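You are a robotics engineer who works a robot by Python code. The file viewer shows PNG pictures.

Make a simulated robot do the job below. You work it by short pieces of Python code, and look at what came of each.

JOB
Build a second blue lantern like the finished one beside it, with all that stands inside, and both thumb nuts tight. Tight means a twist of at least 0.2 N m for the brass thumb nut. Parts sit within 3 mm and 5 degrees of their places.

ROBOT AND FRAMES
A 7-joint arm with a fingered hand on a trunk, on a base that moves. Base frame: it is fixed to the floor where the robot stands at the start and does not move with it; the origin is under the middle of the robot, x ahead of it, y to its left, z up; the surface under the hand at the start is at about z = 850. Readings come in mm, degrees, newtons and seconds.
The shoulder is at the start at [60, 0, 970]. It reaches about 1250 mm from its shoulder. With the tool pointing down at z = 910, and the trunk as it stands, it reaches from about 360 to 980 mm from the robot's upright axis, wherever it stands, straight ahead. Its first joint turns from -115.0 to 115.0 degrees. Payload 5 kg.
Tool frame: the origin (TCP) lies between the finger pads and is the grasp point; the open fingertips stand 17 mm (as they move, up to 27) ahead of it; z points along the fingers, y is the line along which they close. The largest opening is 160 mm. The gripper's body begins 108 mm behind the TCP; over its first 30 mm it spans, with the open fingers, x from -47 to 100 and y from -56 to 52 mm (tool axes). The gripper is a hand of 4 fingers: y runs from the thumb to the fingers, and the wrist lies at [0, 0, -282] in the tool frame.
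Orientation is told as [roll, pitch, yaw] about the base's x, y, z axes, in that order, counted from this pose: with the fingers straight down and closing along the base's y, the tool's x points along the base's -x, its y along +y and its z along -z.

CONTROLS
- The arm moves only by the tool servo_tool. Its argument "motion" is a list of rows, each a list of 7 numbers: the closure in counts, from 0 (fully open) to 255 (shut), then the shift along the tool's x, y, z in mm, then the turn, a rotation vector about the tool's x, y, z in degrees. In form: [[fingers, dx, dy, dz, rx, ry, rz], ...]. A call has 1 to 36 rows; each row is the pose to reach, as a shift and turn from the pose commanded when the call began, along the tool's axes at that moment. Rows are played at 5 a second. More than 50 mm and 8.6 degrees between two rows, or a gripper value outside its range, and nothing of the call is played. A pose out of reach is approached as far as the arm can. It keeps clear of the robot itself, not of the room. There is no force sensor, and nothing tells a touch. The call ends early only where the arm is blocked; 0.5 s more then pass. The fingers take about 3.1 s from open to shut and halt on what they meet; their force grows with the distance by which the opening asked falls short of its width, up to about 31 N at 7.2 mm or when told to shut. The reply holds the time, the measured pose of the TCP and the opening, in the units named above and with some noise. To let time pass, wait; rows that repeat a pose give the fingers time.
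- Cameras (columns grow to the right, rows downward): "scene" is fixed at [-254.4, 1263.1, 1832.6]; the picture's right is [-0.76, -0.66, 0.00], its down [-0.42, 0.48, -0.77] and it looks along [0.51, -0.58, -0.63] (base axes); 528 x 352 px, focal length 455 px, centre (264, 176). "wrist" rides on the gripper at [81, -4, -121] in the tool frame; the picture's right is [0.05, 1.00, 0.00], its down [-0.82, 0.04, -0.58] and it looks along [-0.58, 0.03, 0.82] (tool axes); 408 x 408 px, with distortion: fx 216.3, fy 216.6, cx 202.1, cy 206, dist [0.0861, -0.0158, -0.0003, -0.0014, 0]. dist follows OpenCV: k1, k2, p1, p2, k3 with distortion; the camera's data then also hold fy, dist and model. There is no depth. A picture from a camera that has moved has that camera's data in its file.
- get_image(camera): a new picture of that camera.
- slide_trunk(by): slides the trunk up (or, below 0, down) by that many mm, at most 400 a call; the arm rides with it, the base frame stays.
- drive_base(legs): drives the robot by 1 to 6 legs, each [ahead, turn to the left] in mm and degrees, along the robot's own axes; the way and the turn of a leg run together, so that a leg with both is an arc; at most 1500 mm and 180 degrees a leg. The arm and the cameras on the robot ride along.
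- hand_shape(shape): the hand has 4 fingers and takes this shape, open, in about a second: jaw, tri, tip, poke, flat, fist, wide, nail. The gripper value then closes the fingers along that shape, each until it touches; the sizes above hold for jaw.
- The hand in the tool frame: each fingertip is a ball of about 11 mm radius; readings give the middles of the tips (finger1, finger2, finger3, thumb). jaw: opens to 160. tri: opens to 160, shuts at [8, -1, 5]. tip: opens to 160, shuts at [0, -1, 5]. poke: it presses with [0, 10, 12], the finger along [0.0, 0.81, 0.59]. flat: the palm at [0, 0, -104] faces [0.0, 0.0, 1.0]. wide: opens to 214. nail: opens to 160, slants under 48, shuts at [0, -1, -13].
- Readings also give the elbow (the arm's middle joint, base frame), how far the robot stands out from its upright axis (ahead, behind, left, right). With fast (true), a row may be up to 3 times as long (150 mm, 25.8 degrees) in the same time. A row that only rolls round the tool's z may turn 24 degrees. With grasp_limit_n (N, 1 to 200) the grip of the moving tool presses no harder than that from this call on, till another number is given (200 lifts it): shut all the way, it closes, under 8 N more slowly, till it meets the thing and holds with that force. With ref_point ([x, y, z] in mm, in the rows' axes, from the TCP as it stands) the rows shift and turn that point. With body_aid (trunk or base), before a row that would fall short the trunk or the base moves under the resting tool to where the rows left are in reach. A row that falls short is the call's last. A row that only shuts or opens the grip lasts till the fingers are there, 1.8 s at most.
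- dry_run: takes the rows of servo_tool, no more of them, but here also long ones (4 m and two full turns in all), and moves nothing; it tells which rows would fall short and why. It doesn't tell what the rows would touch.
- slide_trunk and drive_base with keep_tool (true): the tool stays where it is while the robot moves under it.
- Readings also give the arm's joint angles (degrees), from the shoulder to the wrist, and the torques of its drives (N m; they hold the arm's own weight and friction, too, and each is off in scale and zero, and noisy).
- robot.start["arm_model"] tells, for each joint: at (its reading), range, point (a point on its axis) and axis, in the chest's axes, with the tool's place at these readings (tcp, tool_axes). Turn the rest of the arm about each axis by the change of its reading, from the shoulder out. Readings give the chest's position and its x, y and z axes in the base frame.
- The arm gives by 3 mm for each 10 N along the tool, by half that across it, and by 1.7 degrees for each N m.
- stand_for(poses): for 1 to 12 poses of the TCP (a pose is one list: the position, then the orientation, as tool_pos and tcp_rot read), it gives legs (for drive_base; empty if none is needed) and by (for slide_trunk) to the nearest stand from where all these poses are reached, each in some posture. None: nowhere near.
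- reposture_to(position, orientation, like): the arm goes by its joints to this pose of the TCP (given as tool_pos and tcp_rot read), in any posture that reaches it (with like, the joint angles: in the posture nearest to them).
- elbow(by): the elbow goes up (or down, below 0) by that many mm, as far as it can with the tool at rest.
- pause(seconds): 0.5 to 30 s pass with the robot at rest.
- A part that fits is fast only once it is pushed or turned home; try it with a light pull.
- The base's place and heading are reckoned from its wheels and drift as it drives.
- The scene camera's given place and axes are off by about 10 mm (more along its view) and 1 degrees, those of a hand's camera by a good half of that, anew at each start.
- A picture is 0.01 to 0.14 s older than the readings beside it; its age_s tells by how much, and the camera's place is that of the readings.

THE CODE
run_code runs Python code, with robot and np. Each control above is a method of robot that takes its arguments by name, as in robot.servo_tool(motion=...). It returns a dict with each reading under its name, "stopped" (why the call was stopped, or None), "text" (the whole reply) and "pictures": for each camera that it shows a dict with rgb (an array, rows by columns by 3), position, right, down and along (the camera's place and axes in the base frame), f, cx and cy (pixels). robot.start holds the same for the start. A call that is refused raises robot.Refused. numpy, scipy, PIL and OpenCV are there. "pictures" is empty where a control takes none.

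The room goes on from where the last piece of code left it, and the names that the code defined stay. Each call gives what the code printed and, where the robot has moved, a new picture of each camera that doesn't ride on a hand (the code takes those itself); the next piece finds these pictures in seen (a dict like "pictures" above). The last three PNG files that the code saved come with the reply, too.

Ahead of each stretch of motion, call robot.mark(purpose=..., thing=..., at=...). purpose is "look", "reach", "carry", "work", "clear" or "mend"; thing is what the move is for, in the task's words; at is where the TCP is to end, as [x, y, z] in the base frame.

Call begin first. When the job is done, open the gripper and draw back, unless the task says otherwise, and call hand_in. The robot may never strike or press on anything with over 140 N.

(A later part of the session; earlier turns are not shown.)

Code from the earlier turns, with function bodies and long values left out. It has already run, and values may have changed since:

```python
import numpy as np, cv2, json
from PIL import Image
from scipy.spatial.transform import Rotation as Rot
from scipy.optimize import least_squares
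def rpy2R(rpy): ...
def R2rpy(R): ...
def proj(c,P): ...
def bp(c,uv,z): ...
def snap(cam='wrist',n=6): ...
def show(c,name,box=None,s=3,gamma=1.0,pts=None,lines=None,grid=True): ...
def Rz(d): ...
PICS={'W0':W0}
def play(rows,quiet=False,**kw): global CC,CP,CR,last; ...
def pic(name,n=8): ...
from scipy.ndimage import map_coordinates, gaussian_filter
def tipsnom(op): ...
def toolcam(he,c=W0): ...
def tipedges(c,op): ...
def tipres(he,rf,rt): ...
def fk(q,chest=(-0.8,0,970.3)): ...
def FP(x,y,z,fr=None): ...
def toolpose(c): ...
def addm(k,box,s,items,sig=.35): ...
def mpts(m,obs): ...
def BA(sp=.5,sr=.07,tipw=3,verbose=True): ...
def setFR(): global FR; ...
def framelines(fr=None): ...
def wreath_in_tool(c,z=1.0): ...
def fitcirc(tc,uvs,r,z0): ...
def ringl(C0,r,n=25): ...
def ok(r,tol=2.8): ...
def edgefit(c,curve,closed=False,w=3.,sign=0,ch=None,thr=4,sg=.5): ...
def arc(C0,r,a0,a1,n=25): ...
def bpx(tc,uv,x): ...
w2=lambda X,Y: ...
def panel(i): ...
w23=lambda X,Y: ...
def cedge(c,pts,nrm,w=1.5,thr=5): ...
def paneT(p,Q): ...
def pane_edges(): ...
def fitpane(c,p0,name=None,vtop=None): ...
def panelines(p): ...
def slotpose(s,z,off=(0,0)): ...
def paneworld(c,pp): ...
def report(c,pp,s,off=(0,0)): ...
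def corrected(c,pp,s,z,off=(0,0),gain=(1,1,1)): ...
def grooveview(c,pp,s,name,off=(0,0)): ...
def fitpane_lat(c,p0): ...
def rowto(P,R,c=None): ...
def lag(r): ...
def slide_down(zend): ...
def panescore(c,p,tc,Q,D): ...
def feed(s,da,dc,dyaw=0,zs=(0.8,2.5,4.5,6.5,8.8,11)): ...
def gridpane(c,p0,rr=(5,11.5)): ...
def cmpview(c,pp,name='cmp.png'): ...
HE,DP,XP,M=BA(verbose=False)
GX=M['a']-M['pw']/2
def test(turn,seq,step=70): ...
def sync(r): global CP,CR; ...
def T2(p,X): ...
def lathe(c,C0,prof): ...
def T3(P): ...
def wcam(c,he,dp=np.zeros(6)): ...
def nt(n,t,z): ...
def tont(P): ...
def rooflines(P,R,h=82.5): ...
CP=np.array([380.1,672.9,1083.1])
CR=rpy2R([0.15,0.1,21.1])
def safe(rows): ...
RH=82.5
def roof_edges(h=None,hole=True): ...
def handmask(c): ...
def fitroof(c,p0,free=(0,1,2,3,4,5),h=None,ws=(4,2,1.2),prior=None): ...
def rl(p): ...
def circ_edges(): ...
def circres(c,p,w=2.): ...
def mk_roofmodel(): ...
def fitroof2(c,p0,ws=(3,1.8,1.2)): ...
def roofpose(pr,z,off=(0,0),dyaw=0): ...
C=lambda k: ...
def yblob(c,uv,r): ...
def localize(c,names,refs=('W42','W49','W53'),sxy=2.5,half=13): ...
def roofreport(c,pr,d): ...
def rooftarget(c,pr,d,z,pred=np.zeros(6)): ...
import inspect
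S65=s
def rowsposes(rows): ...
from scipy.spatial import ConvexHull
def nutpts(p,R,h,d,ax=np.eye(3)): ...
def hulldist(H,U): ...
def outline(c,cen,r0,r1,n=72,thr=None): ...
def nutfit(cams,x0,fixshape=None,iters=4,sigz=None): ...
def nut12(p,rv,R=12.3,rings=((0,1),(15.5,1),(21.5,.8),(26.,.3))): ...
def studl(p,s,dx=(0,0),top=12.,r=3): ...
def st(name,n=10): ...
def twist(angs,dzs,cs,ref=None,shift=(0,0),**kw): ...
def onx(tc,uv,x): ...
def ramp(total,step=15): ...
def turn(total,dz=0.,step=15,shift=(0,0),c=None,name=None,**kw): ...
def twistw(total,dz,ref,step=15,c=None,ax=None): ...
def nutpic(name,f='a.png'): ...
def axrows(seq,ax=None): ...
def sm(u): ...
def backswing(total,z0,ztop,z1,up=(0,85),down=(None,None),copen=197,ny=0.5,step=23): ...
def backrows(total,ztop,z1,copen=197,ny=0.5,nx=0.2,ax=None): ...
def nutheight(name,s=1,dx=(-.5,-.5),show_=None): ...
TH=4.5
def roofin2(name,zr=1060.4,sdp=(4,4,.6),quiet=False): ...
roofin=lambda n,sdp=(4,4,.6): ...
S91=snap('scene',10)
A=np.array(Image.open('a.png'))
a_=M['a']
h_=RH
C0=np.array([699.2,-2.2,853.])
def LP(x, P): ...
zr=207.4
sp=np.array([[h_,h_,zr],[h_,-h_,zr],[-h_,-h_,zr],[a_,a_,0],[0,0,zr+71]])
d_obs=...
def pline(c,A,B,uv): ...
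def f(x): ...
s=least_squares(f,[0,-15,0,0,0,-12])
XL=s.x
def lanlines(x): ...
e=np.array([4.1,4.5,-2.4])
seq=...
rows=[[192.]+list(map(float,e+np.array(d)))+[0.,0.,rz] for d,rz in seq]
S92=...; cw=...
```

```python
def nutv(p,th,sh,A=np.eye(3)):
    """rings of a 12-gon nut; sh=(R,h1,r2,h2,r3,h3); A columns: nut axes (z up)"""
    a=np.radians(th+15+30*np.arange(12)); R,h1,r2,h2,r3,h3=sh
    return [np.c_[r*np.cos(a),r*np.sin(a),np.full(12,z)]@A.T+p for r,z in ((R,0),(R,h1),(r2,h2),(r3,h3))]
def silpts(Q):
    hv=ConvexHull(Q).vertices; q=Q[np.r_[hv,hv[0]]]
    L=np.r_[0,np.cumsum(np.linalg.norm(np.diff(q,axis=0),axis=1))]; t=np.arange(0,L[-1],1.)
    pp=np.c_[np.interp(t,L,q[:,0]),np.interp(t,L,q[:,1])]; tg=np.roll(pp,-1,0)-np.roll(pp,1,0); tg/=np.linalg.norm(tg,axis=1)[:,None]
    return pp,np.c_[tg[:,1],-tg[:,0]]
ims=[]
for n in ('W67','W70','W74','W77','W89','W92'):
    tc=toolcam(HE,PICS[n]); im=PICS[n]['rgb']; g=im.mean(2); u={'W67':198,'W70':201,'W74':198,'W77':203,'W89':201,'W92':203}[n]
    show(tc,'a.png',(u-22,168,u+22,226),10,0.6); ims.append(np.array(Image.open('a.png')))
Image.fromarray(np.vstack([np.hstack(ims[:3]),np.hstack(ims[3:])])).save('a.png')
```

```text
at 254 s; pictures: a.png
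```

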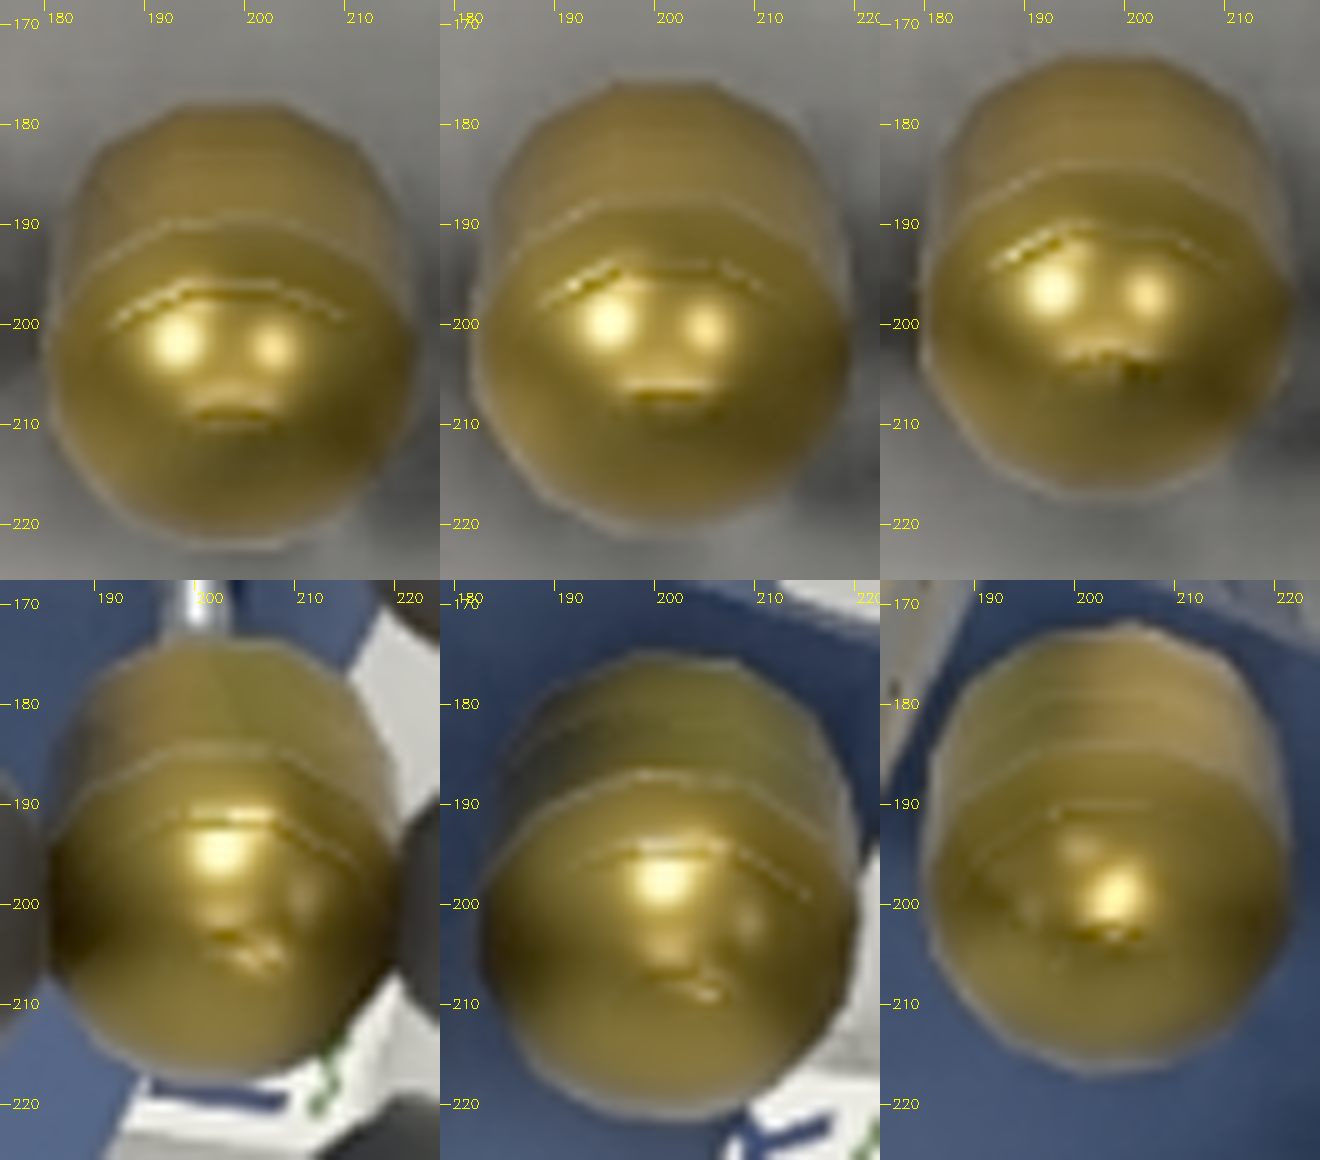

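```python
FLIP=np.diag([1.,-1,-1])
def nutobs(tc,V,w=1.4):
    pp,nn=silpts(proj(tc,np.vstack(V))); U,g=cedge(tc,pp,nn,w=w,thr=2.5); return U[g]
def fitnut(name,p0,th0,sh,free=(0,1,2,3),A=None):
    tc=toolcam(HE,PICS[name]); y=np.r_[p0,th0]; free=list(free); A=FLIP if A is None else A
    for w in (2.5,1.5,1.2,1.2):
        U=nutobs(tc,nutv(y[:3],y[3],sh,A),w)
        def f(v):
            q=y.copy(); q[free]=v; return hulldist(proj(tc,np.vstack(nutv(q[:3],q[3],sh,A))),U)/.25
        s=least_squares(f,y[free],loss='cauchy'); y[free]=s.x
    return y,U,np.median(np.abs(s.fun))*.25
sh=np.array([12.6,15.5,11.,20.8,3.5,25.5]); names=['W66','W67','W70','W74']
P={n:np.r_[C(n)['TR'].T@(np.array([303.2,211.3,851.5])-C(n)['TP']),0.] for n in names}
ringv={'W67':(189.3,196.4,208.5),'W70':(187.7,194.2,206.6),'W74':(184.,190.7,203.3)}
for it in range(4):
    Us={}
    for n in names: P[n],Us[n],e=fitnut(n,P[n][:3],P[n][3],sh,free=(0,1,3))
    def f(v):
        r=[]
        for i,n in enumerate(names):
            tc=toolcam(HE,PICS[n]); q=P[n].copy(); q[:2]=v[6+2*i:8+2*i]; V=nutv(q[:3],q[3],v[:6],FLIP)
            r.append(hulldist(proj(tc,np.vstack(V)),Us[n])/.25)
            if n in ringv: r.append([(np.sort(proj(tc,V[k+1])[:,1])[:2].mean()-ringv[n][k])/.08 for k in range(3)])
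        return np.r_[np.concatenate(r),(v[:6]-[12.6,15.5,11.,20.8,3.5,25.5])/1.5]
    s=least_squares(f,np.r_[sh,np.concatenate([P[n][:2] for n in names])],loss='soft_l1'); sh=s.x[:6]
    for i,n in enumerate(names): P[n][:2]=s.x[6+2*i:8+2*i]
print('shape',sh); SH=sh
for n in names: y,U,e=fitnut(n,P[n][:3],P[n][3],sh); print(n,'known',P[n],'free z',y,round(e,2))
for n,p0 in (('W77',[.9,1,19.9]),('W79',[.9,1,19.9]),('W83',[.9,1.4,19.9]),('W89',[.5,0,16.5]),('W92',[1,1.5,21])):
    best=min((fitnut(n,p0,t,sh) for t in (-10,0,10)),key=lambda o:o[2]); y=best[0]; cw=C(n); P[n]=y
    print(n,y,round(best[2],2),'world',cw['TP']+cw['TR']@y[:3])
```

```text
shape [12.92 15.53 10.47 19.82  3.95 24.24]
W66 known [-3.47 -1.74 83.2  -0.32] free z [-3.49 -1.72 83.25 -0.05] 0.16
W67 known [-2.56 -1.63 18.58  2.47] free z [-2.21 -1.59 18.02  2.63] 0.13
W70 known [-0.03 -0.27 17.06  1.54] free z [-0.03 -0.27 17.12  1.66] 0.17
W74 known [ 0.53 -2.1  19.93 -0.75] free z [ 0.25 -2.07 20.37 -0.23] 0.11
W77 [ 0.53  1.1  19.58  3.49] 0.28 world [ 603.46    9.14 1101.66]
W79 [ 3.13  0.65 14.97 -3.71] 0.27 world [ 605.65    8.18 1079.97]
W83 [ 2.85  0.76 15.38 -1.52] 0.3 world [ 604.88    7.97 1068.75]
W89 [ 1.89  0.34 13.52 -5.73] 0.35 world [ 605.37    9.18 1067.09]
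W92 [ 0.99  1.5  20.4   6.35] 0.15 world [ 618.9    15.33 1066.05]
at 254 s; pictures: none, as the robot has not moved
```

```python
def roofin3(name,cen,yaw,zr=1060.4,sdp=(4,4,.6),quiet=False,mask=None):
    c=PICS[name]; cw=C(name); Rs=rpy2R([0,0,yaw]); tc=toolcam(HE,c)
    p0=np.r_[cw['TR'].T@(np.r_[cen,zr]-cw['TP']),Rot.from_matrix(cw['TR'].T@Rs).as_rotvec(degrees=True)]
    h=RH; Q=[];D=[]
    cam=Rot.from_rotvec(p0[3:],degrees=True).as_matrix().T@(tc['position']-p0[:3])
    for nrm in ([1,0],[-1,0],[0,1],[0,-1]):
        nrm=np.array(nrm,float); tg=np.array([-nrm[1],nrm[0]]); z=TH if cam[:2]@nrm>h else 0.
        for u in np.linspace(-h+2,h-2,60): Q.append(np.r_[nrm*h+tg*u,z]); D.append(np.r_[tg,0])
    Q=np.array(Q);D=np.array(D); p=p0.copy(); sig=np.r_[sdp,.1,.1,1.]
    for w in (4,2.5,1.5,1.2):
        a=proj(tc,paneT(p,Q)); t=proj(tc,paneT(p,Q+.2*D))-a; t/=np.linalg.norm(t,axis=1)[:,None]; n=np.c_[t[:,1],-t[:,0]]
        inside=(a.min(1)>4)&(a.max(1)<403); a=np.clip(a,0,407)
        e,good=cedge(c,a,n,w,6); good&=inside
        ai=np.clip(np.round(proj(tc,paneT(p,Q*[.955,.955,0]))).astype(int),0,407); col=c['rgb'][ai[:,1],ai[:,0]]; good&=(col[:,2]>1.3*col[:,0]+3)
        def f(q):
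            r=((proj(tc,paneT(q,Q))-e)*n).sum(1)[good]/.35; return np.r_[r,(q-p0)/sig*1.5]
        s=least_squares(f,p,loss='cauchy'); p=s.x
    Pw=cw['TP']+cw['TR']@p[:3]; rw=R2rpy(cw['TR']@Rot.from_rotvec(p[3:],degrees=True).as_matrix())
    if not quiet: print(name,'roof world',Pw,rw,'n',good.reshape(4,60).sum(1),'med px %.2f'%(.35*np.median(np.abs(s.fun))))
    return p,Pw,rw
def gapof(name,p,y,s=1):
    tc=toolcam(HE,PICS[name]); hole=paneT(p,np.array([[s*GX,s*GX,0.]]))[0]; v=y[:3]+[0,0,-12]-tc['position']
    t=((hole-tc['position'])[:2]@v[:2])/(v[:2]@v[:2]); q=tc['position']+t*v
    print('   hole',hole,'gap if concentric %.2f'%(hole[2]-q[2]-12),'side',(q-hole)[:2])
for n,cen,yaw in (('W79',(699.2,-2.2),37.4),('W83',(699.2,-2.2),37.4),('W89',(699.2,-2.2),37.4),('W92',(708.8,-16.2),26.4)):
    p,Pw,rw=roofin3(n,cen,yaw); gapof(n,p,P[n])
tc=toolcam(HE,PICS['W92']); hole=paneT(p,np.array([[GX,GX,0.]]))[0]
box=np.array([[RH,-RH,0],[RH,RH,0],[-RH,RH,0]])
show(tc,'a.png',(165,150,245,240),12,0.6,lines=[paneT(p,box),paneT(p,box+[0,0,TH])]+[np.r_[v,v[:1]] for v in nutv(hole,6,SH,FLIP)[:2]])
```

```text
W79 roof world [ 698.83   -2.04 1059.83] [ 0.01  0.01 37.42] n [32 22 41  0] med px 0.09
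   hole [ 1.42  2.04 35.08] gap if concentric 17.38 side [-0.08 -1.28]
W83 roof world [ 699.25   -1.74 1059.94] [-0.02  0.01 37.37] n [36 22 44  0] med px 0.08
   hole [-0.01  1.48 24.2 ] gap if concentric 4.41 side [-0.03 -0.54]
W89 roof world [ 699.55   -1.91 1061.08] [ 0.02 -0.03 37.43] n [39 27 47  0] med px 0.09
   hole [ 0.38  0.54 19.54] gap if concentric 3.78 side [-0.01 -0.11]
W92 roof world [ 711.47  -17.82 1060.53] [ 0.03 -0.44 26.86] n [48 12  7 47] med px 0.15
   hole [-3.7   0.64 26.42] gap if concentric -1.13 side [0.09 1.19]
at 254 s; pictures: a.png
```

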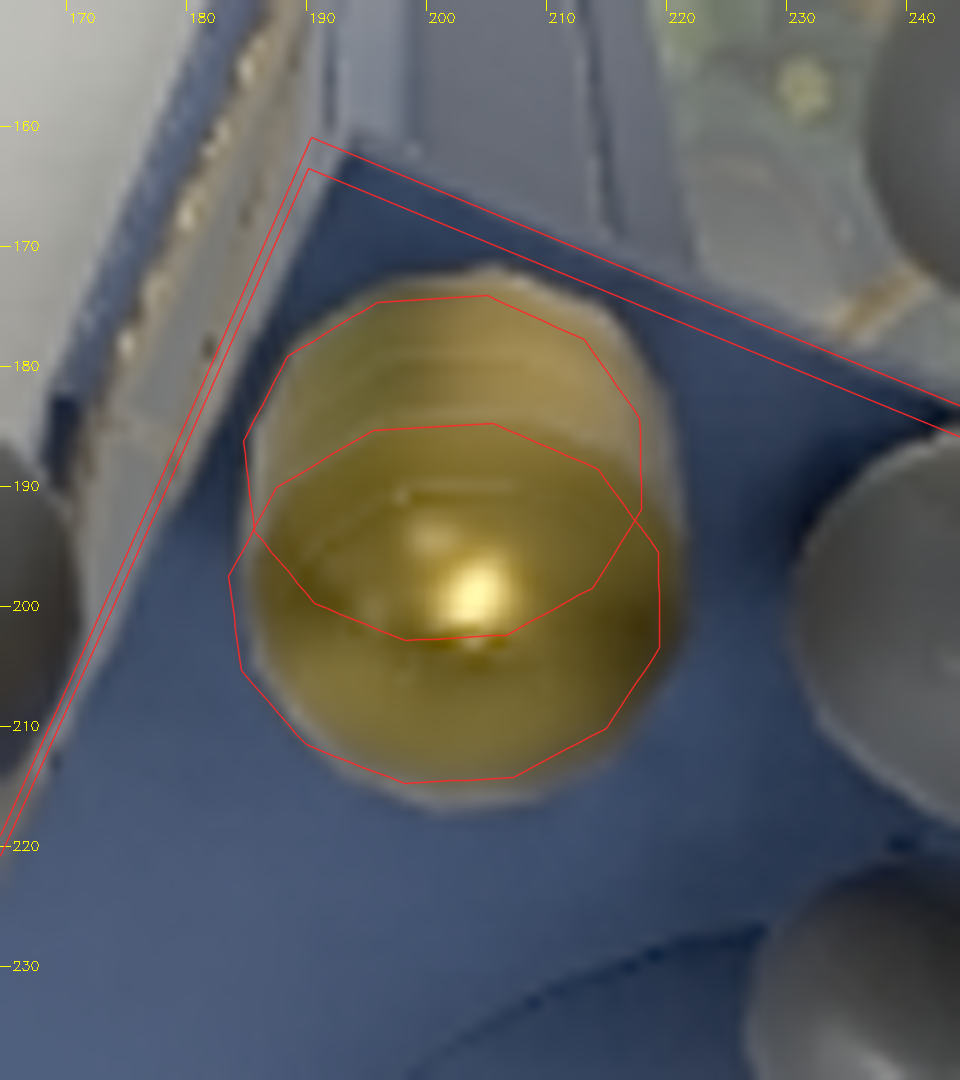

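```python
def blueedge(c,p0,p1,w=3,n=14):
    """dark-to-light edge of the roof's top face along a pixel segment"""
    p0=np.array(p0,float);p1=np.array(p1,float); t=(p1-p0)/np.linalg.norm(p1-p0); nn=np.array([t[1],-t[0]])
    g=gaussian_filter(c['rgb'].mean(2),.3); out=[]
    for p in np.linspace(p0,p1,n):
        s=np.arange(-w,w,.05); v=map_coordinates(g,[p[1]+s*nn[1],p[0]+s*nn[0]],order=3); d=np.gradient(np.log(v)); out.append(p+s[np.abs(d).argmax()]*nn)
    return np.array(out)
c=PICS['W92']; cw=C('W92')
E1=blueedge(c,(192.5,165),(170,210),w=1.8); E2=blueedge(c,(196,163.2),(232,178.6),w=1.5); E3=blueedge(c,(155,240),(134,286),w=3); E4=blueedge(c,(136,292.3),(218,312.5),w=3); E5=blueedge(c,(271,322),(286,305),w=4)
for zr_ in (1059.5,1060.5,1061.5):
    W=[bp(cw,E,zr_) for E in (E1,E2,E3,E4)]
    def f(x):
        Rm=Rz(x[2]); L=[((w-[x[0],x[1],0])@Rm) for w in W]
        return np.r_[L[0][:,0]+RH,L[1][:,1]-RH,(L[2][:,0]+RH)*.3,(L[3][:,1]+RH)*.1]
    s=least_squares(f,[709,-16,26.4],loss='soft_l1',f_scale=.2); x=s.x; stud=np.r_[x[:2],0]+Rz(x[2])@np.array([-GX,GX,zr_])
    y=P['W92']; v=cw['TP']+cw['TR']@(y[:3]+[0,0,-12])-cw['position']; t=((stud-cw['position'])[:2]@v[:2])/(v[:2]@v[:2]); q=cw['position']+t*v
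    print(zr_,x,'stud',stud,'gap %.2f'%(q[2]-12-zr_),'side',(q-stud)[:2],'far edge res',s.fun[-14:].mean()/.1)
show(cw,'a.png',(120,150,300,330),6,0.6,pts=np.vstack([bp(cw,E,1060) for E in (E1,E2,E3,E4)]))
```

```text
1059.5 [711.5  -17.31  25.89] stud [ 622.4    13.57 1059.5 ] gap 0.58 side [-0.44 -0.57] far edge res -1.909993096159131
1060.5 [711.18 -16.97  25.9 ] stud [ 622.06   13.89 1060.5 ] gap 0.28 side [-0.47 -0.61] far edge res -0.758669840783284
1061.5 [710.86 -16.61  25.93] stud [ 621.73   14.2  1061.5 ] gap -0.02 side [-0.5  -0.64] far edge res 0.3822676173581852
at 254 s; pictures: a.png
```

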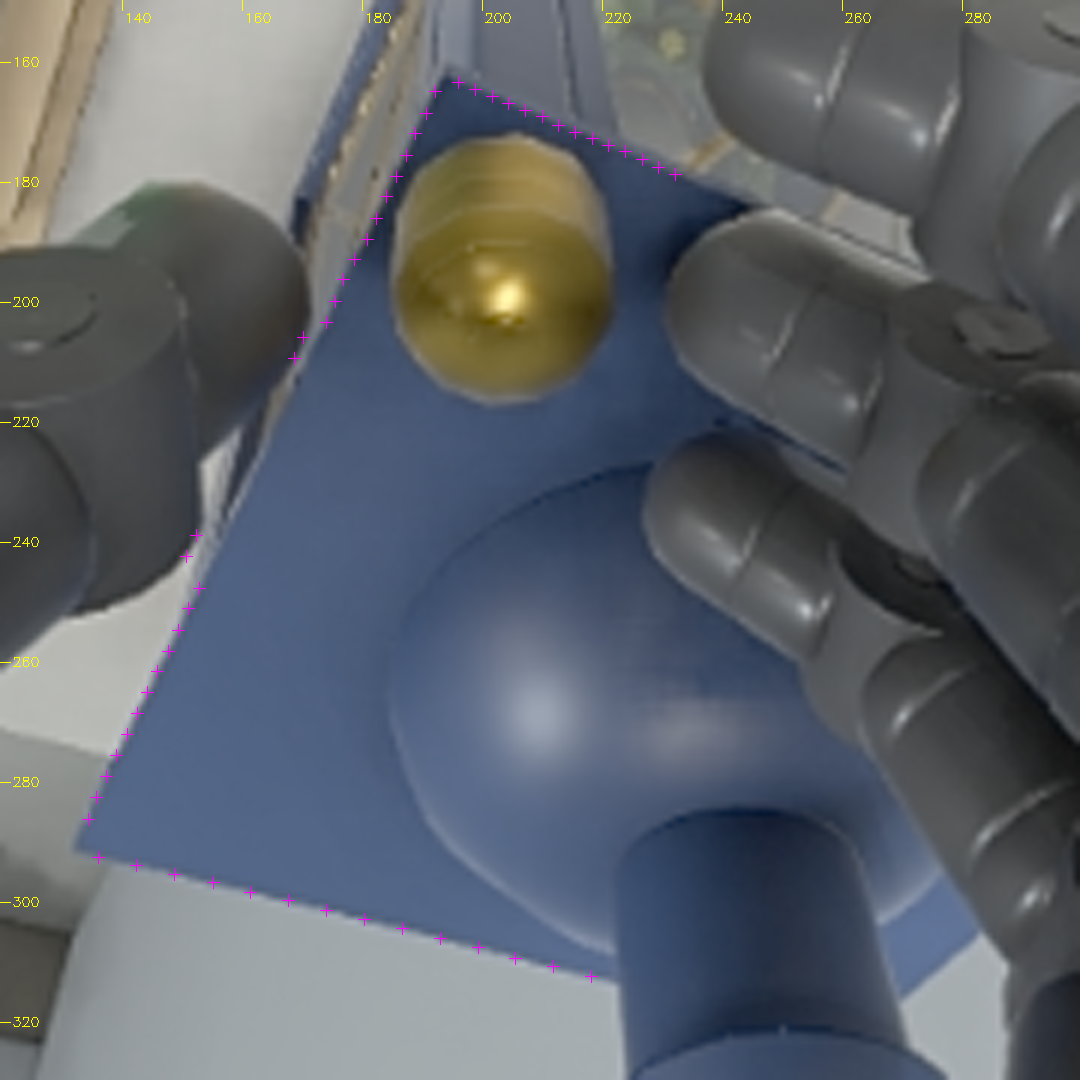

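```python
ims=[]
for n,box in (('W83',(175,95,225,165)),('W84',(176,100,226,170)),('W89',(175,100,225,170)),('W92',(175,100,225,170))):
    cw=C(n); x=XL.copy() if n=='W92' else np.zeros(6); x[2:5]=0
    L=[LP(x,[[a_,a_,0],[-a_,a_,0],[-a_,-a_,0]]),LP(x,[[-a_,a_,0],[-a_,a_,202]]),LP(x,[[-a_+15.1,a_,14],[-a_+15.1,a_,202]]),LP(x,[[-a_,a_-15.1,14],[-a_,a_-15.1,202]])]
    show(cw,'a.png',box,9,0.6); A=np.array(Image.open('a.png')); show(cw,'a.png',box,9,0.6,lines=L); ims.append(np.vstack([A,np.array(Image.open('a.png'))]))
Image.fromarray(np.hstack(ims)).save('a.png')
```

```text
at 254 s; pictures: a.png
```

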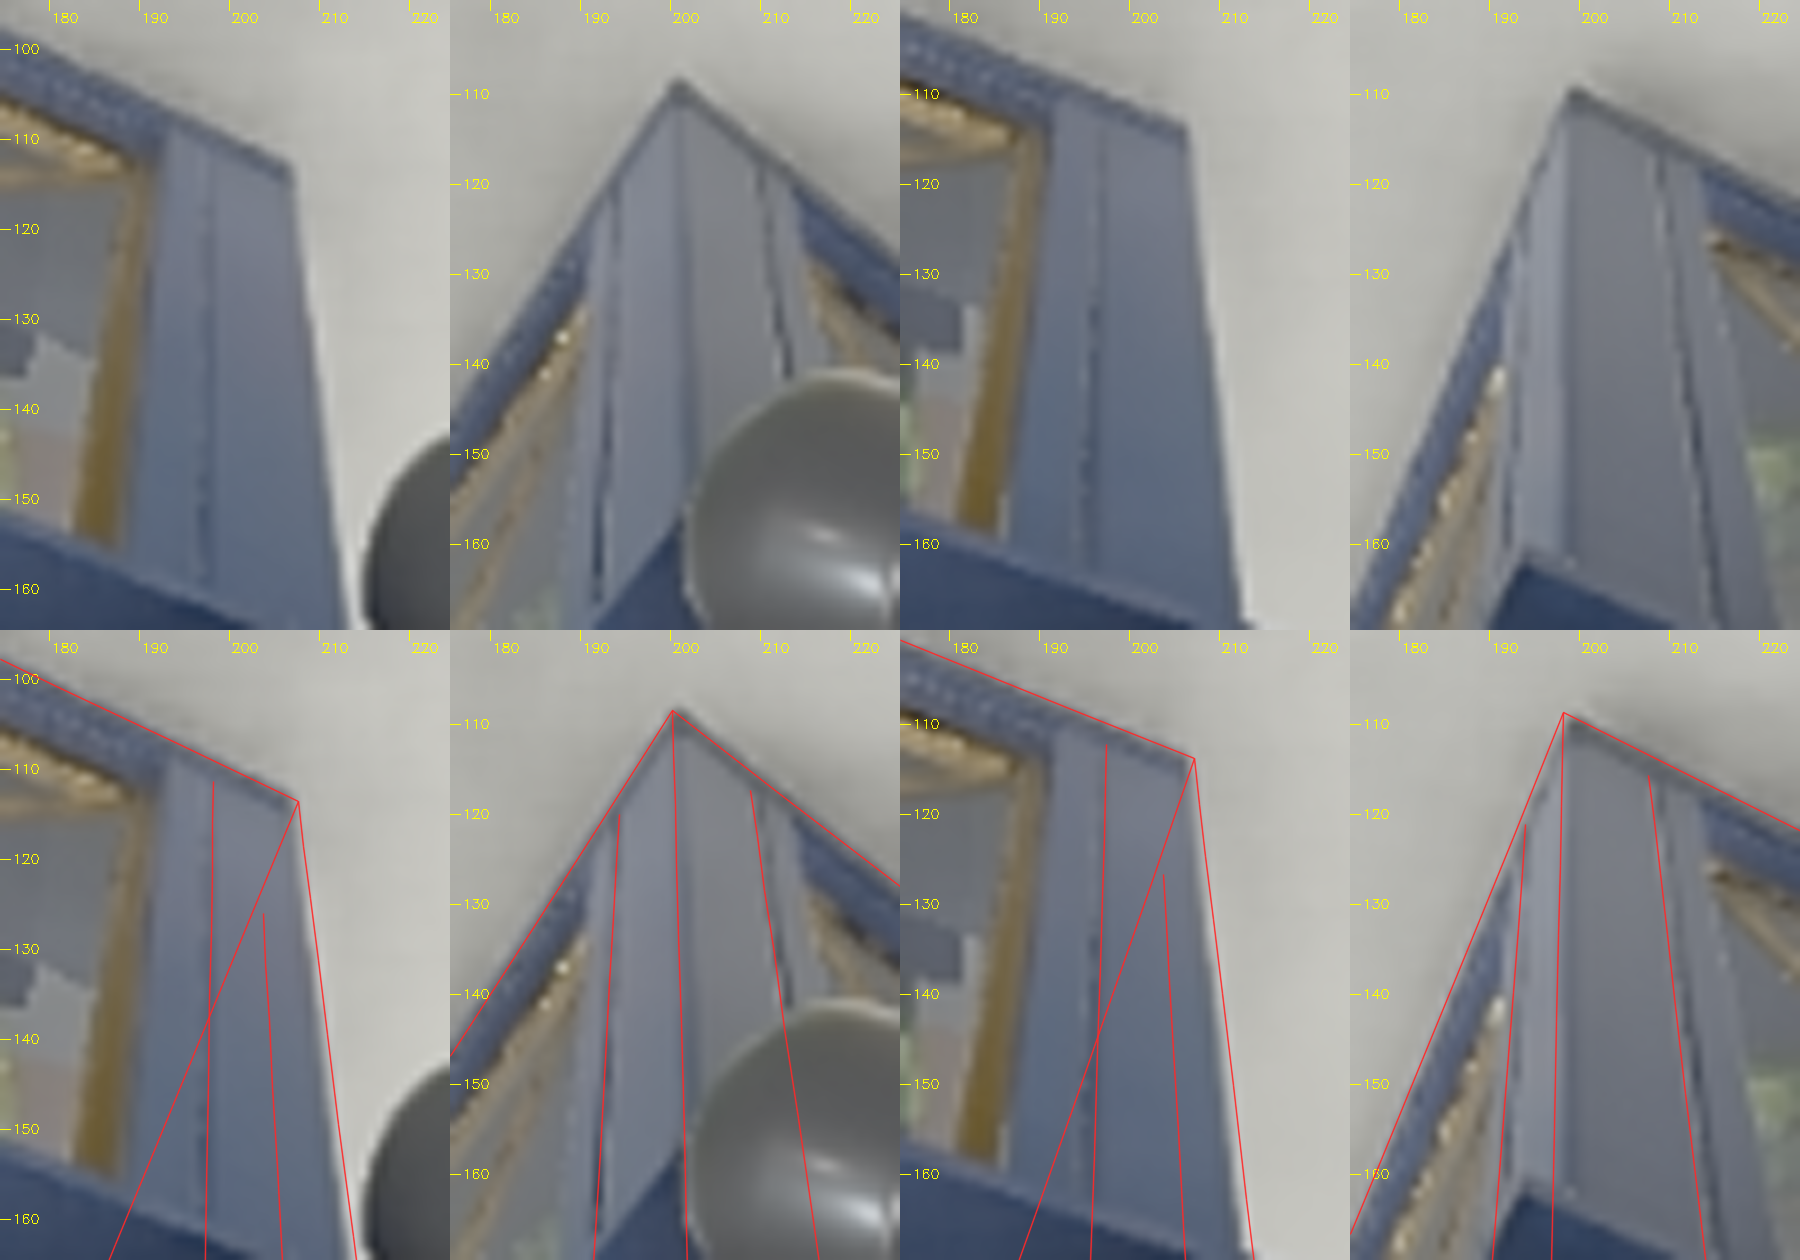

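```python
P['W84']=fitnut('W84',[.3,3,19.5],0,SH,free=(0,1,3))[0]
for n,uv,yaw in (('W83',(207.0,113.0),37.45),('W84',(200.9,107.9),37.45),('W89',(206.5,113.5),37.45),('W92',(198.9,108.9),26.)):
    cw=C(n); b=bp(cw,np.array([uv]),853.); stud=b+Rz(yaw)@np.array([a_-GX,GX-a_,0])
    y=P[n]; v=cw['TP']+cw['TR']@(y[:3]+[0,0,-12])-cw['position']; t=((stud-cw['position'])[:2]@v[:2])/(v[:2]@v[:2]); q=cw['position']+t*v
    print(n,'stud',stud[:2],'nut bottom z %.2f'%(q[2]-12),'side',(q-stud)[:2],'TP',cw['TP'])
# model lantern's nuts against ours, in the scene picture
show(S92,'a.png',(262,48,340,142),12,0.7)
```

```text
W83 stud [606.19   9.13] nut bottom z 1066.24 side [-0.54  0.29] TP [ 607.02    9.98 1084.13]
W84 stud [605.36  11.33] nut bottom z 1064.39 side [-0.22 -0.85] TP [ 604.95    7.66 1082.93]
W89 stud [606.35   9.27] nut bottom z 1066.23 side [-0.67  0.42] TP [ 606.74   10.56 1080.6 ]
W92 stud [620.18  14.39] nut bottom z 1063.53 side [-0.01 -0.02] TP [ 618.59   13.63 1086.45]
at 254 s; pictures: a.png
```

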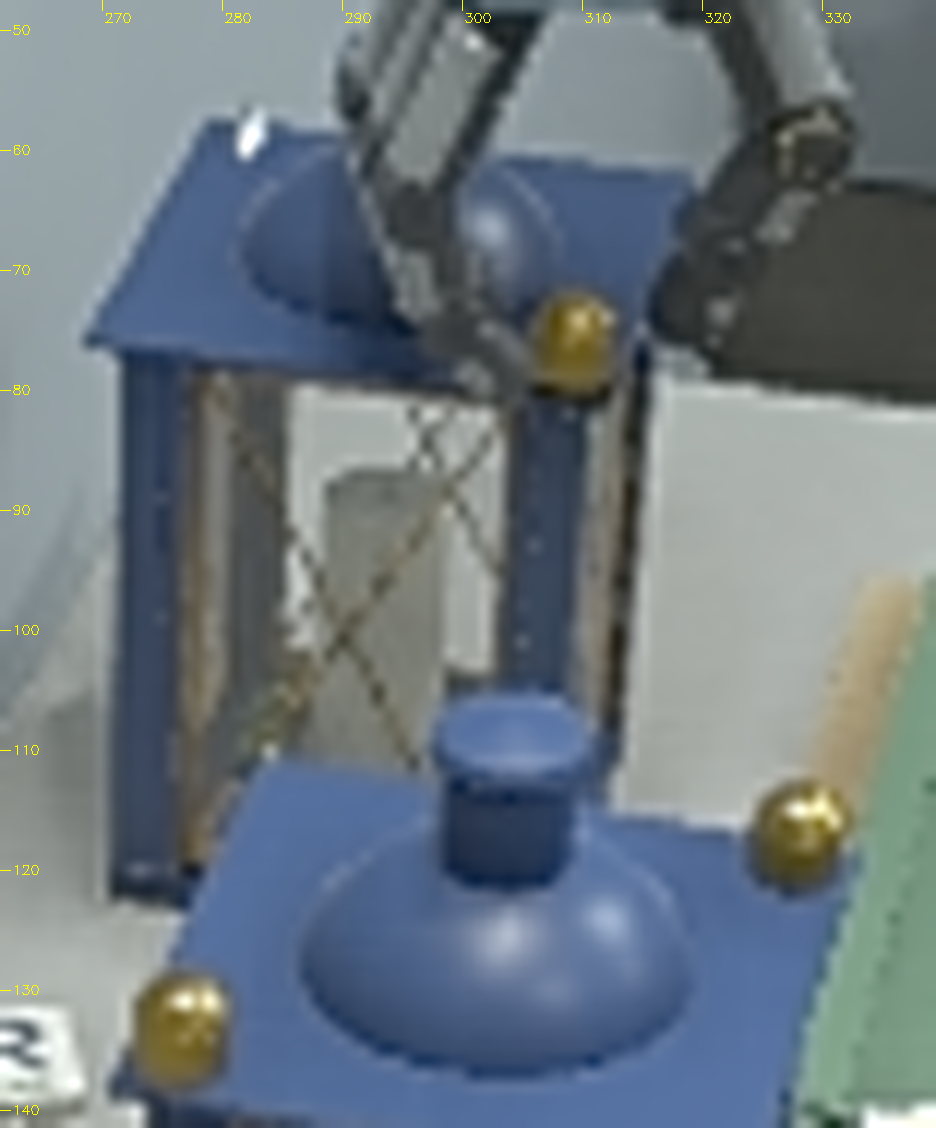

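```python
AX=np.array([620.4,14.2]); z0=CP[2]
robot.mark(purpose='work',thing='brass thumb nut',at=[620,14,1083])
tot=36.2; seq=[(-t,z0+(1083.0-z0)*u,0.0,0.8,c_) for t,u,c_ in ((4,0,194),(12,0,197),(20,.2,200),(28,.6,200),(34,.9,200),(tot,1,200))]
rows=axrows(seq)
if safe(rows):
    r=play(rows); cw=st('W93')
    best=min((fitnut('W93',[0,1,20.5],t,SH,free=(0,1,3)) for t in (-10,0,10)),key=lambda o:o[2]); P['W93']=best[0]; print(best[0],best[2])
    cs=[C('W92'),C('W93')]; A=np.zeros((3,3));b=np.zeros(3)
    for n in ('W92','W93'):
        cw=C(n); v=cw['TP']+cw['TR']@(P[n][:3]+[0,0,-12])-cw['position']; v/=np.linalg.norm(v); Mx=np.eye(3)-np.outer(v,v); A+=Mx; b+=Mx@cw['position']
    print('nut bottom by two views',np.linalg.solve(A,b)-[0,0,12])
    tc=toolcam(HE,PICS['W93']); show(tc,'a.png',(150,140,260,260),9,0.6,lines=[np.r_[v,v[:1]] for v in nutv(P['W93'][:3],P['W93'][3],SH,FLIP)[:2]])
```

```text
6 every row is in reach
t 255.5 cmd [ 620.33   13.4  1083.  ] [ 0.   0.  -5.2] 200.0 | meas [620.7, 13.3, 1082.3] [-0.2, -0.1, -5.0] open 33.4  
  tips [[30.5, 28.3, 6.0], [-0.2, 28.1, 7.2], [-30.2, 27.7, 7.6], [-0.6, -30.7, 4.7]] 
  q [14.1, 21.9, -8.7, 98.3, 3.5, 60.0, -85.8] tau [-2.48, -30.22, 0.49, -15.42, 0.25, 0.16, 0.19]
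   W93 TP [ 620.59   13.24 1082.75] err tool [-0.27 -0.14  0.25] rot [-0.18 -0.11 -4.94]
[ 0.81  1.73 20.5   4.05] 0.3228495229867292
nut bottom by two views [ 619.29   14.88 1064.16]
at 256 s; pictures: scene, a.png
```

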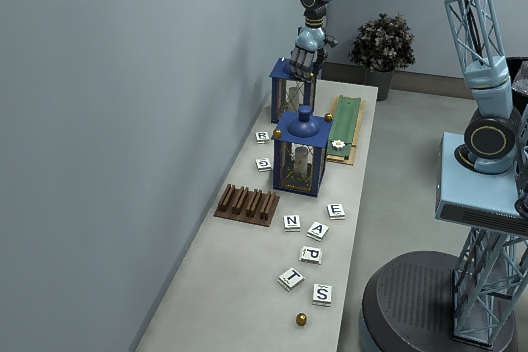

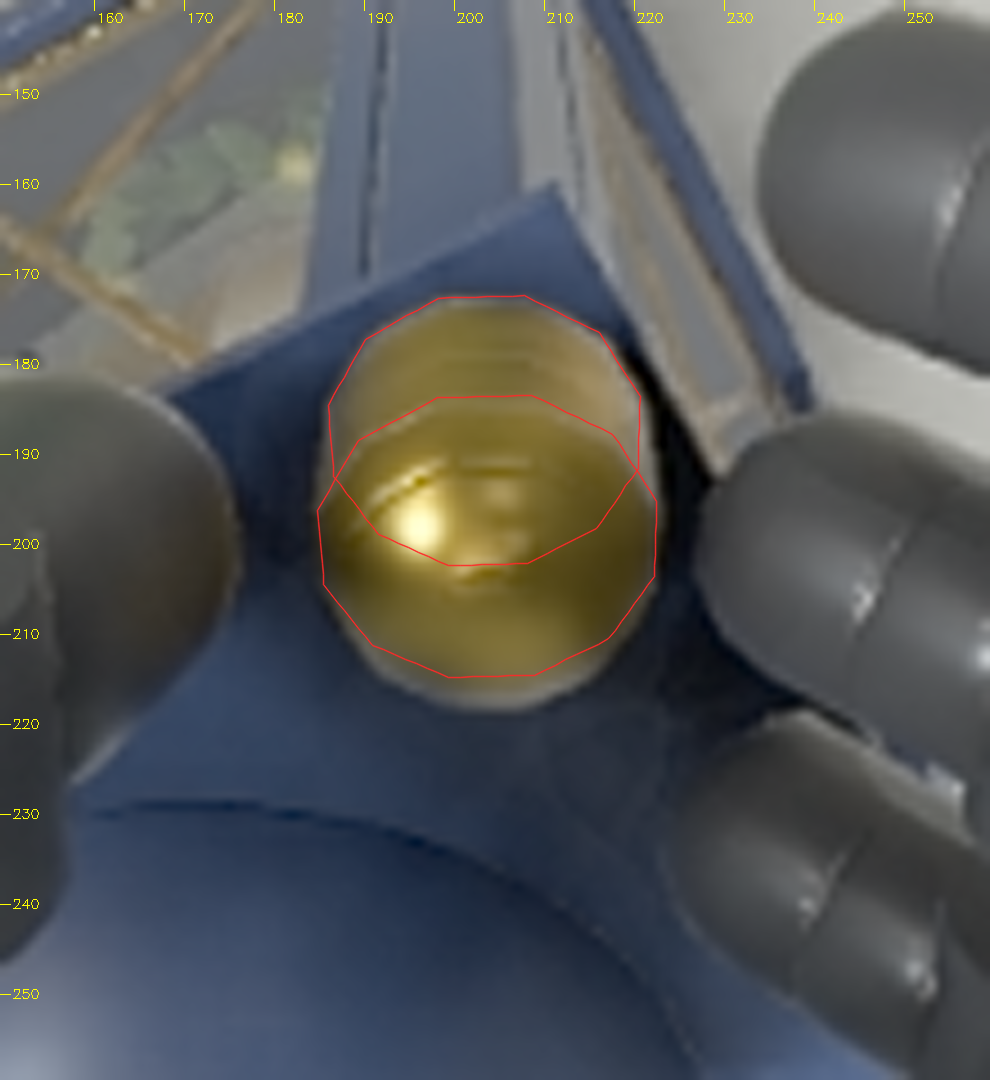

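```python
r=play([[200,0.8,0,0,0,0,0]]+[[228,0.8,0,0,0,0,0]]*6); cw=st('W94')
AX=(CP+CR@np.array([0.3,1.6,0]))[:2]
k=95; ims=[nutpic('W94')]
for i in range(3):
    r=play(axrows([(2.2,CP[2],.3,1.6,228),(4.,CP[2],.3,1.6,228)])); cw=st('W%d'%k); ims.append(nutpic('W%d'%k)); k+=1
    lagdeg=((R2rpy(cw['TR'])[2]-R2rpy(CR)[2])+180)%360-180; print('   lag',lagdeg,'tau7',r['joint torques'][6])
    if r['joint torques'][6]>0.58: break
Image.fromarray(np.vstack([np.hstack(ims[:2]),np.hstack((ims[2:]+ims[:2])[:2])])).save('a.png')
```

```text
t 257.7 cmd [ 619.53   13.48 1083.  ] [ 0.   0.  -5.2] 228 | meas [619.2, 12.5, 1081.2] [-0.2, -0.1, -5.1] open 19.0  
  tips [[30.2, 15.7, 5.1], [-0.5, 22.6, 7.3], [-30.1, 13.7, 4.1], [0.0, -21.4, 2.8]] 
  q [14.1, 21.8, -8.7, 98.5, 3.5, 59.8, -85.8] tau [-3.68, -29.74, 1.53, -16.85, 0.26, 0.1, 0.13]
   W94 TP [ 619.22   12.45 1082.06] err tool [ 0.21 -1.05  0.94] rot [-0.06 -0.03 -5.05]
t 258.4 cmd [ 619.42   13.47 1083.  ] [ 0.   0.  -9.2] 228.0 | meas [619.2, 12.7, 1081.0] [0.0, -0.1, -9.1] open 19.5  
  tips [[29.8, 15.8, 4.9], [-0.5, 22.6, 7.3], [-30.6, 14.7, 5.0], [0.0, -21.4, 2.8]] 
  q [13.6, 21.9, -9.4, 98.5, 3.9, 59.9, -82.1] tau [-3.18, -29.44, 1.24, -16.19, 0.3, 0.02, 0.24]
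   W95 TP [ 618.63   12.63 1081.96] err tool [ 0.64 -0.96  1.04] rot [-0.08 -0.05 -9.09]
   lag 0.10911590323490827 tau7 0.24
t 259.2 cmd [ 619.3    13.47 1083.  ] [  0.    0.  -13.2] 228.0 | meas [618.9, 12.7, 1081.0] [-0.1, -0.1, -13.4] open 19.5  
  tips [[29.8, 15.8, 4.9], [-0.5, 22.6, 7.3], [-30.6, 14.7, 5.0], [0.0, -21.4, 2.8]] 
  q [13.0, 21.9, -10.2, 98.6, 4.3, 59.9, -78.2] tau [-2.19, -29.3, 0.76, -15.64, 0.23, 0.43, 0.21]
   W96 TP [ 618.73   12.9  1082.31] err tool [ 0.43 -0.69  0.69] rot [ -0.04  -0.02 -13.39]
   lag -0.1914360556986594 tau7 0.21
t 259.9 cmd [ 619.19   13.48 1083.  ] [  0.    0.  -17.2] 228.0 | meas [618.9, 12.7, 1080.9] [0.0, 0.0, -17.2] open 19.5  
  tips [[29.8, 15.8, 4.9], [-0.5, 22.6, 7.3], [-30.6, 14.7, 5.0], [0.0, -21.4, 2.8]] 
  q [12.6, 21.9, -10.8, 98.6, 4.6, 59.9, -74.6] tau [-3.34, -29.37, 0.34, -16.22, 0.22, 0.19, 0.01]
   W97 TP [ 618.61   12.94 1081.93] err tool [ 0.39 -0.69  1.07] rot [ -0.03   0.07 -17.17]
   lag 0.03260414077197993 tau7 0.01
at 260 s; pictures: scene, a.png
```

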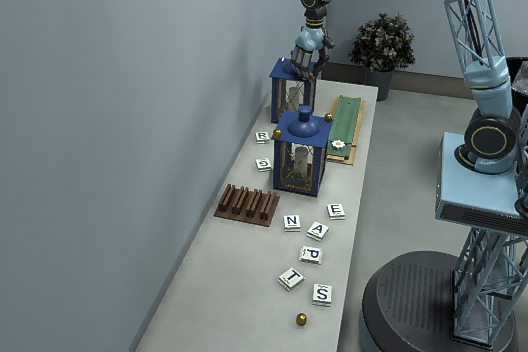

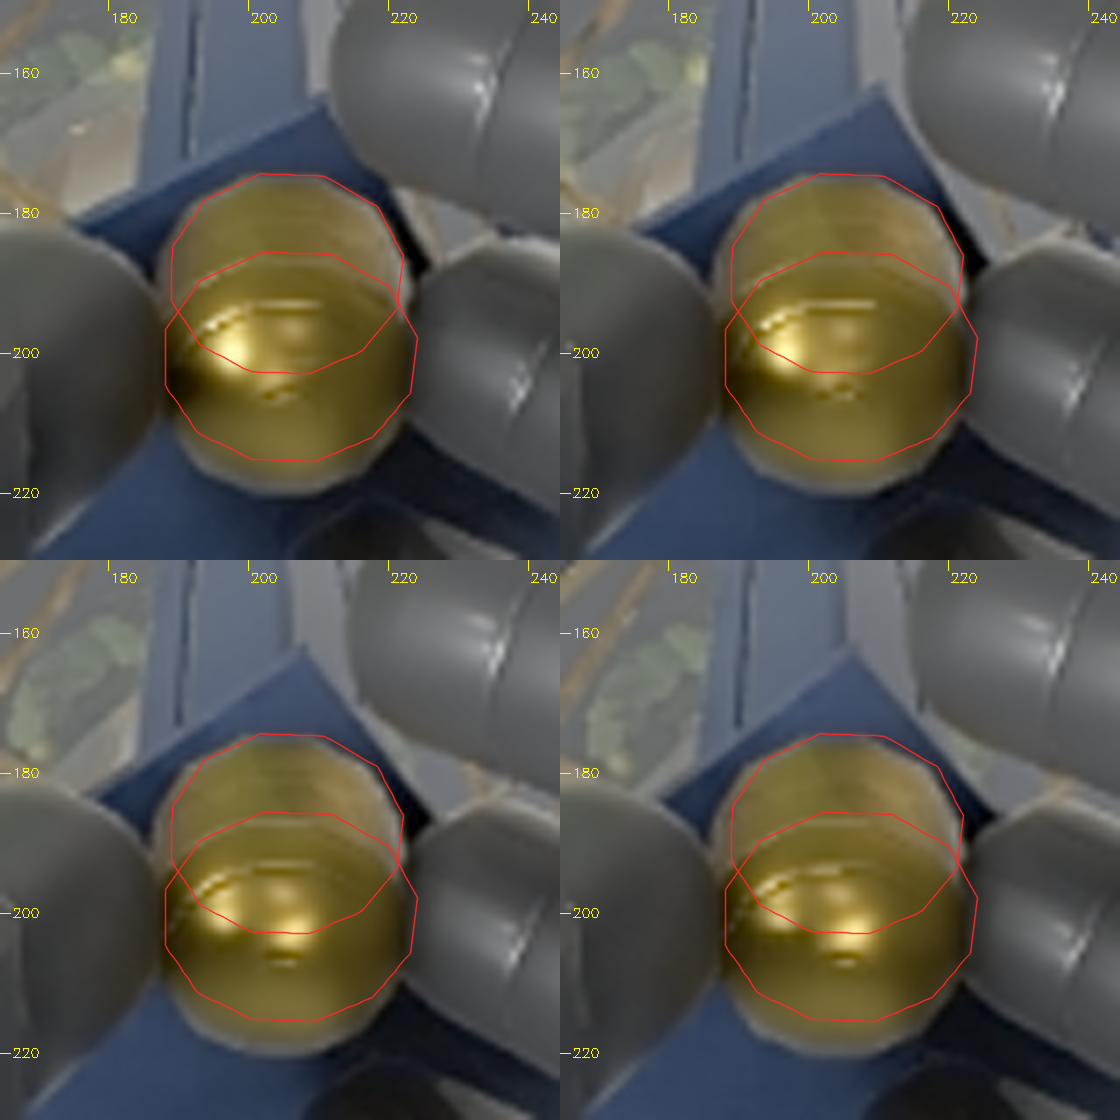

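```python
def yawlag(cw): return ((R2rpy(cw['TR'])[2]-R2rpy(CR)[2])+180)%360-180
KN=[98]
def screw(total,piece,z,ny=2.4,nx=.3,c=255,step=16,tmax=.47):
    done=0; names=[]
    while done<total-.1:
        a=min(piece,total-done); rows=axrows([(t,z,nx,ny,c) for t in ramp(a,step)])
        t=robot.dry_run(motion=rows)['text'].split('\n')[0]
        if not t.startswith('every row'): print('DRY',t); break
        r=play(rows,quiet=True); n='W%d'%KN[0]; KN[0]+=1; pic(n,8); cw=C(n); names.append(n); done+=a
        e=CR.T@(cw['TP']-CP); tips=r['fingertips']
        print(n,'yaw %.0f'%R2rpy(CR)[2],'z %.2f'%cw['TP'][2],'err',np.round(e,1),'lag %.2f'%yawlag(cw),'tau',r['joint torques'],'f2',tips[1][1:],'th',tips[3][1:],'f3',tips[2][1],'j7',r['joint angles'][6])
        if r['stopped'] or r['joint torques'][6]>tmax or yawlag(cw)>.5 or np.linalg.norm(e[:2])>2.6 or tips[1][1]>25.5 or cw['TP'][2]<1080.7: print('HALT'); break
    return done,names
AX=np.array([618.9,14.6])
d,names=screw(135,45,1082.8)
ims=[nutpic(n) for n in names]; Image.fromarray(np.hstack(ims)).save('a.png')
```

```text
W98 yaw -62 z 1082.23 err [-0.4 -0.5  0.6] lag -0.06 tau [-2.1, -29.35, -2.05, -16.59, -0.09, -0.22, 0.22] f2 [23.7, 7.0] th [-18.7, 3.4] f3 8.3 j7 -33.2
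W99 yaw -107 z 1081.71 err [0.6 0.2 1.1] lag -0.20 tau [-0.15, -28.41, -5.4, -16.13, -0.77, -0.51, 0.17] f2 [23.7, 7.0] th [-18.7, 3.4] f3 8.3 j7 8.8
W100 yaw -152 z 1082.58 err [0.6 0.4 0.2] lag -0.24 tau [0.55, -28.3, -6.24, -13.35, -1.03, 0.45, 0.18] f2 [23.2, 8.0] th [-18.7, 3.4] f3 7.1 j7 50.2
at 264 s; pictures: scene, a.png
```

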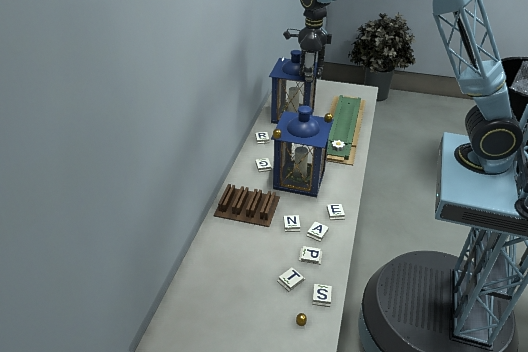

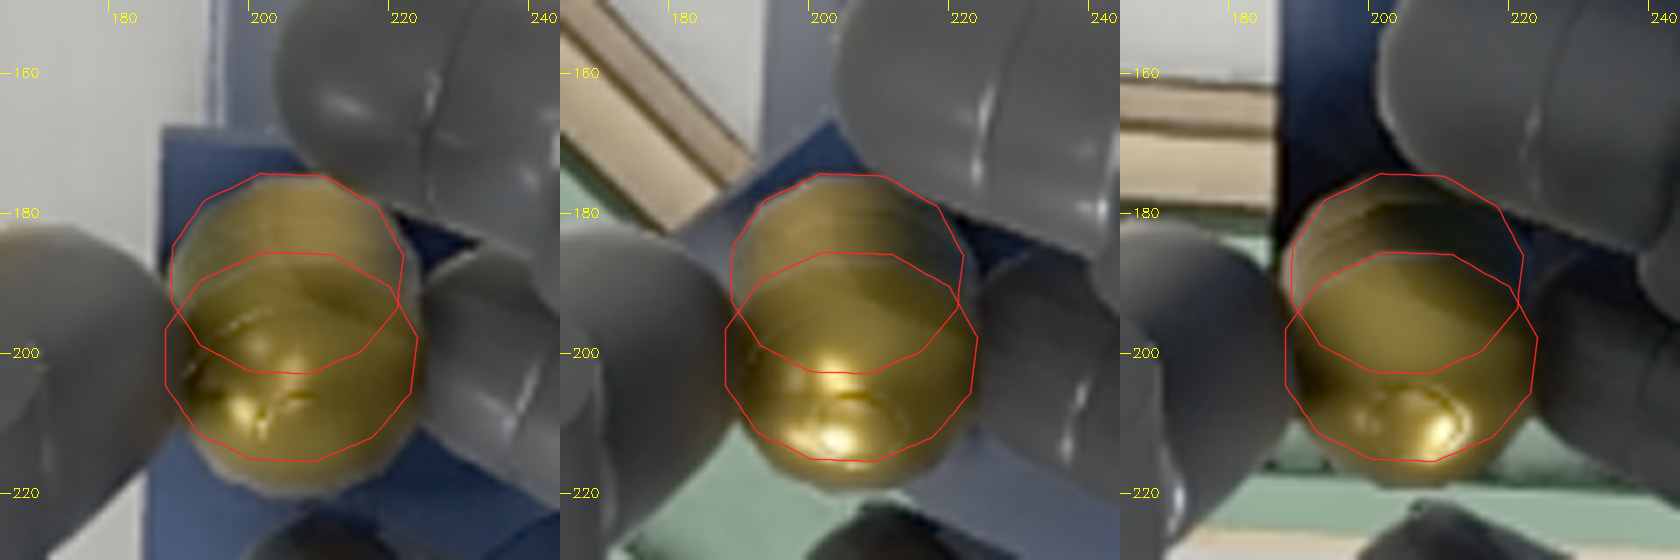

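```python
AX=np.array([619.3,15.1])
d,names=screw(110,55,1082.6,ny=2.8,step=19)
ims=[nutpic(n) for n in names]; Image.fromarray(np.hstack(ims)).save('a.png'); show(C(names[-1]),'b.png',None,2.5,.7)
```

```text
W101 yaw 153 z 1082.60 err [0.7 0.5 0. ] lag -0.17 tau [-1.45, -27.31, -6.98, -13.1, -0.53, 1.18, 0.22] f2 [23.2, 8.0] th [-18.7, 3.4] f3 7.1 j7 98.9
W102 yaw 98 z 1082.05 err [ 1.5 -0.3  0.5] lag -0.16 tau [-3.34, -27.97, -8.63, -14.61, 0.33, 0.59, 0.15] f2 [23.2, 8.0] th [-18.7, 3.4] f3 7.1 j7 146.2
at 266 s; pictures: scene, a.png, b.png
```

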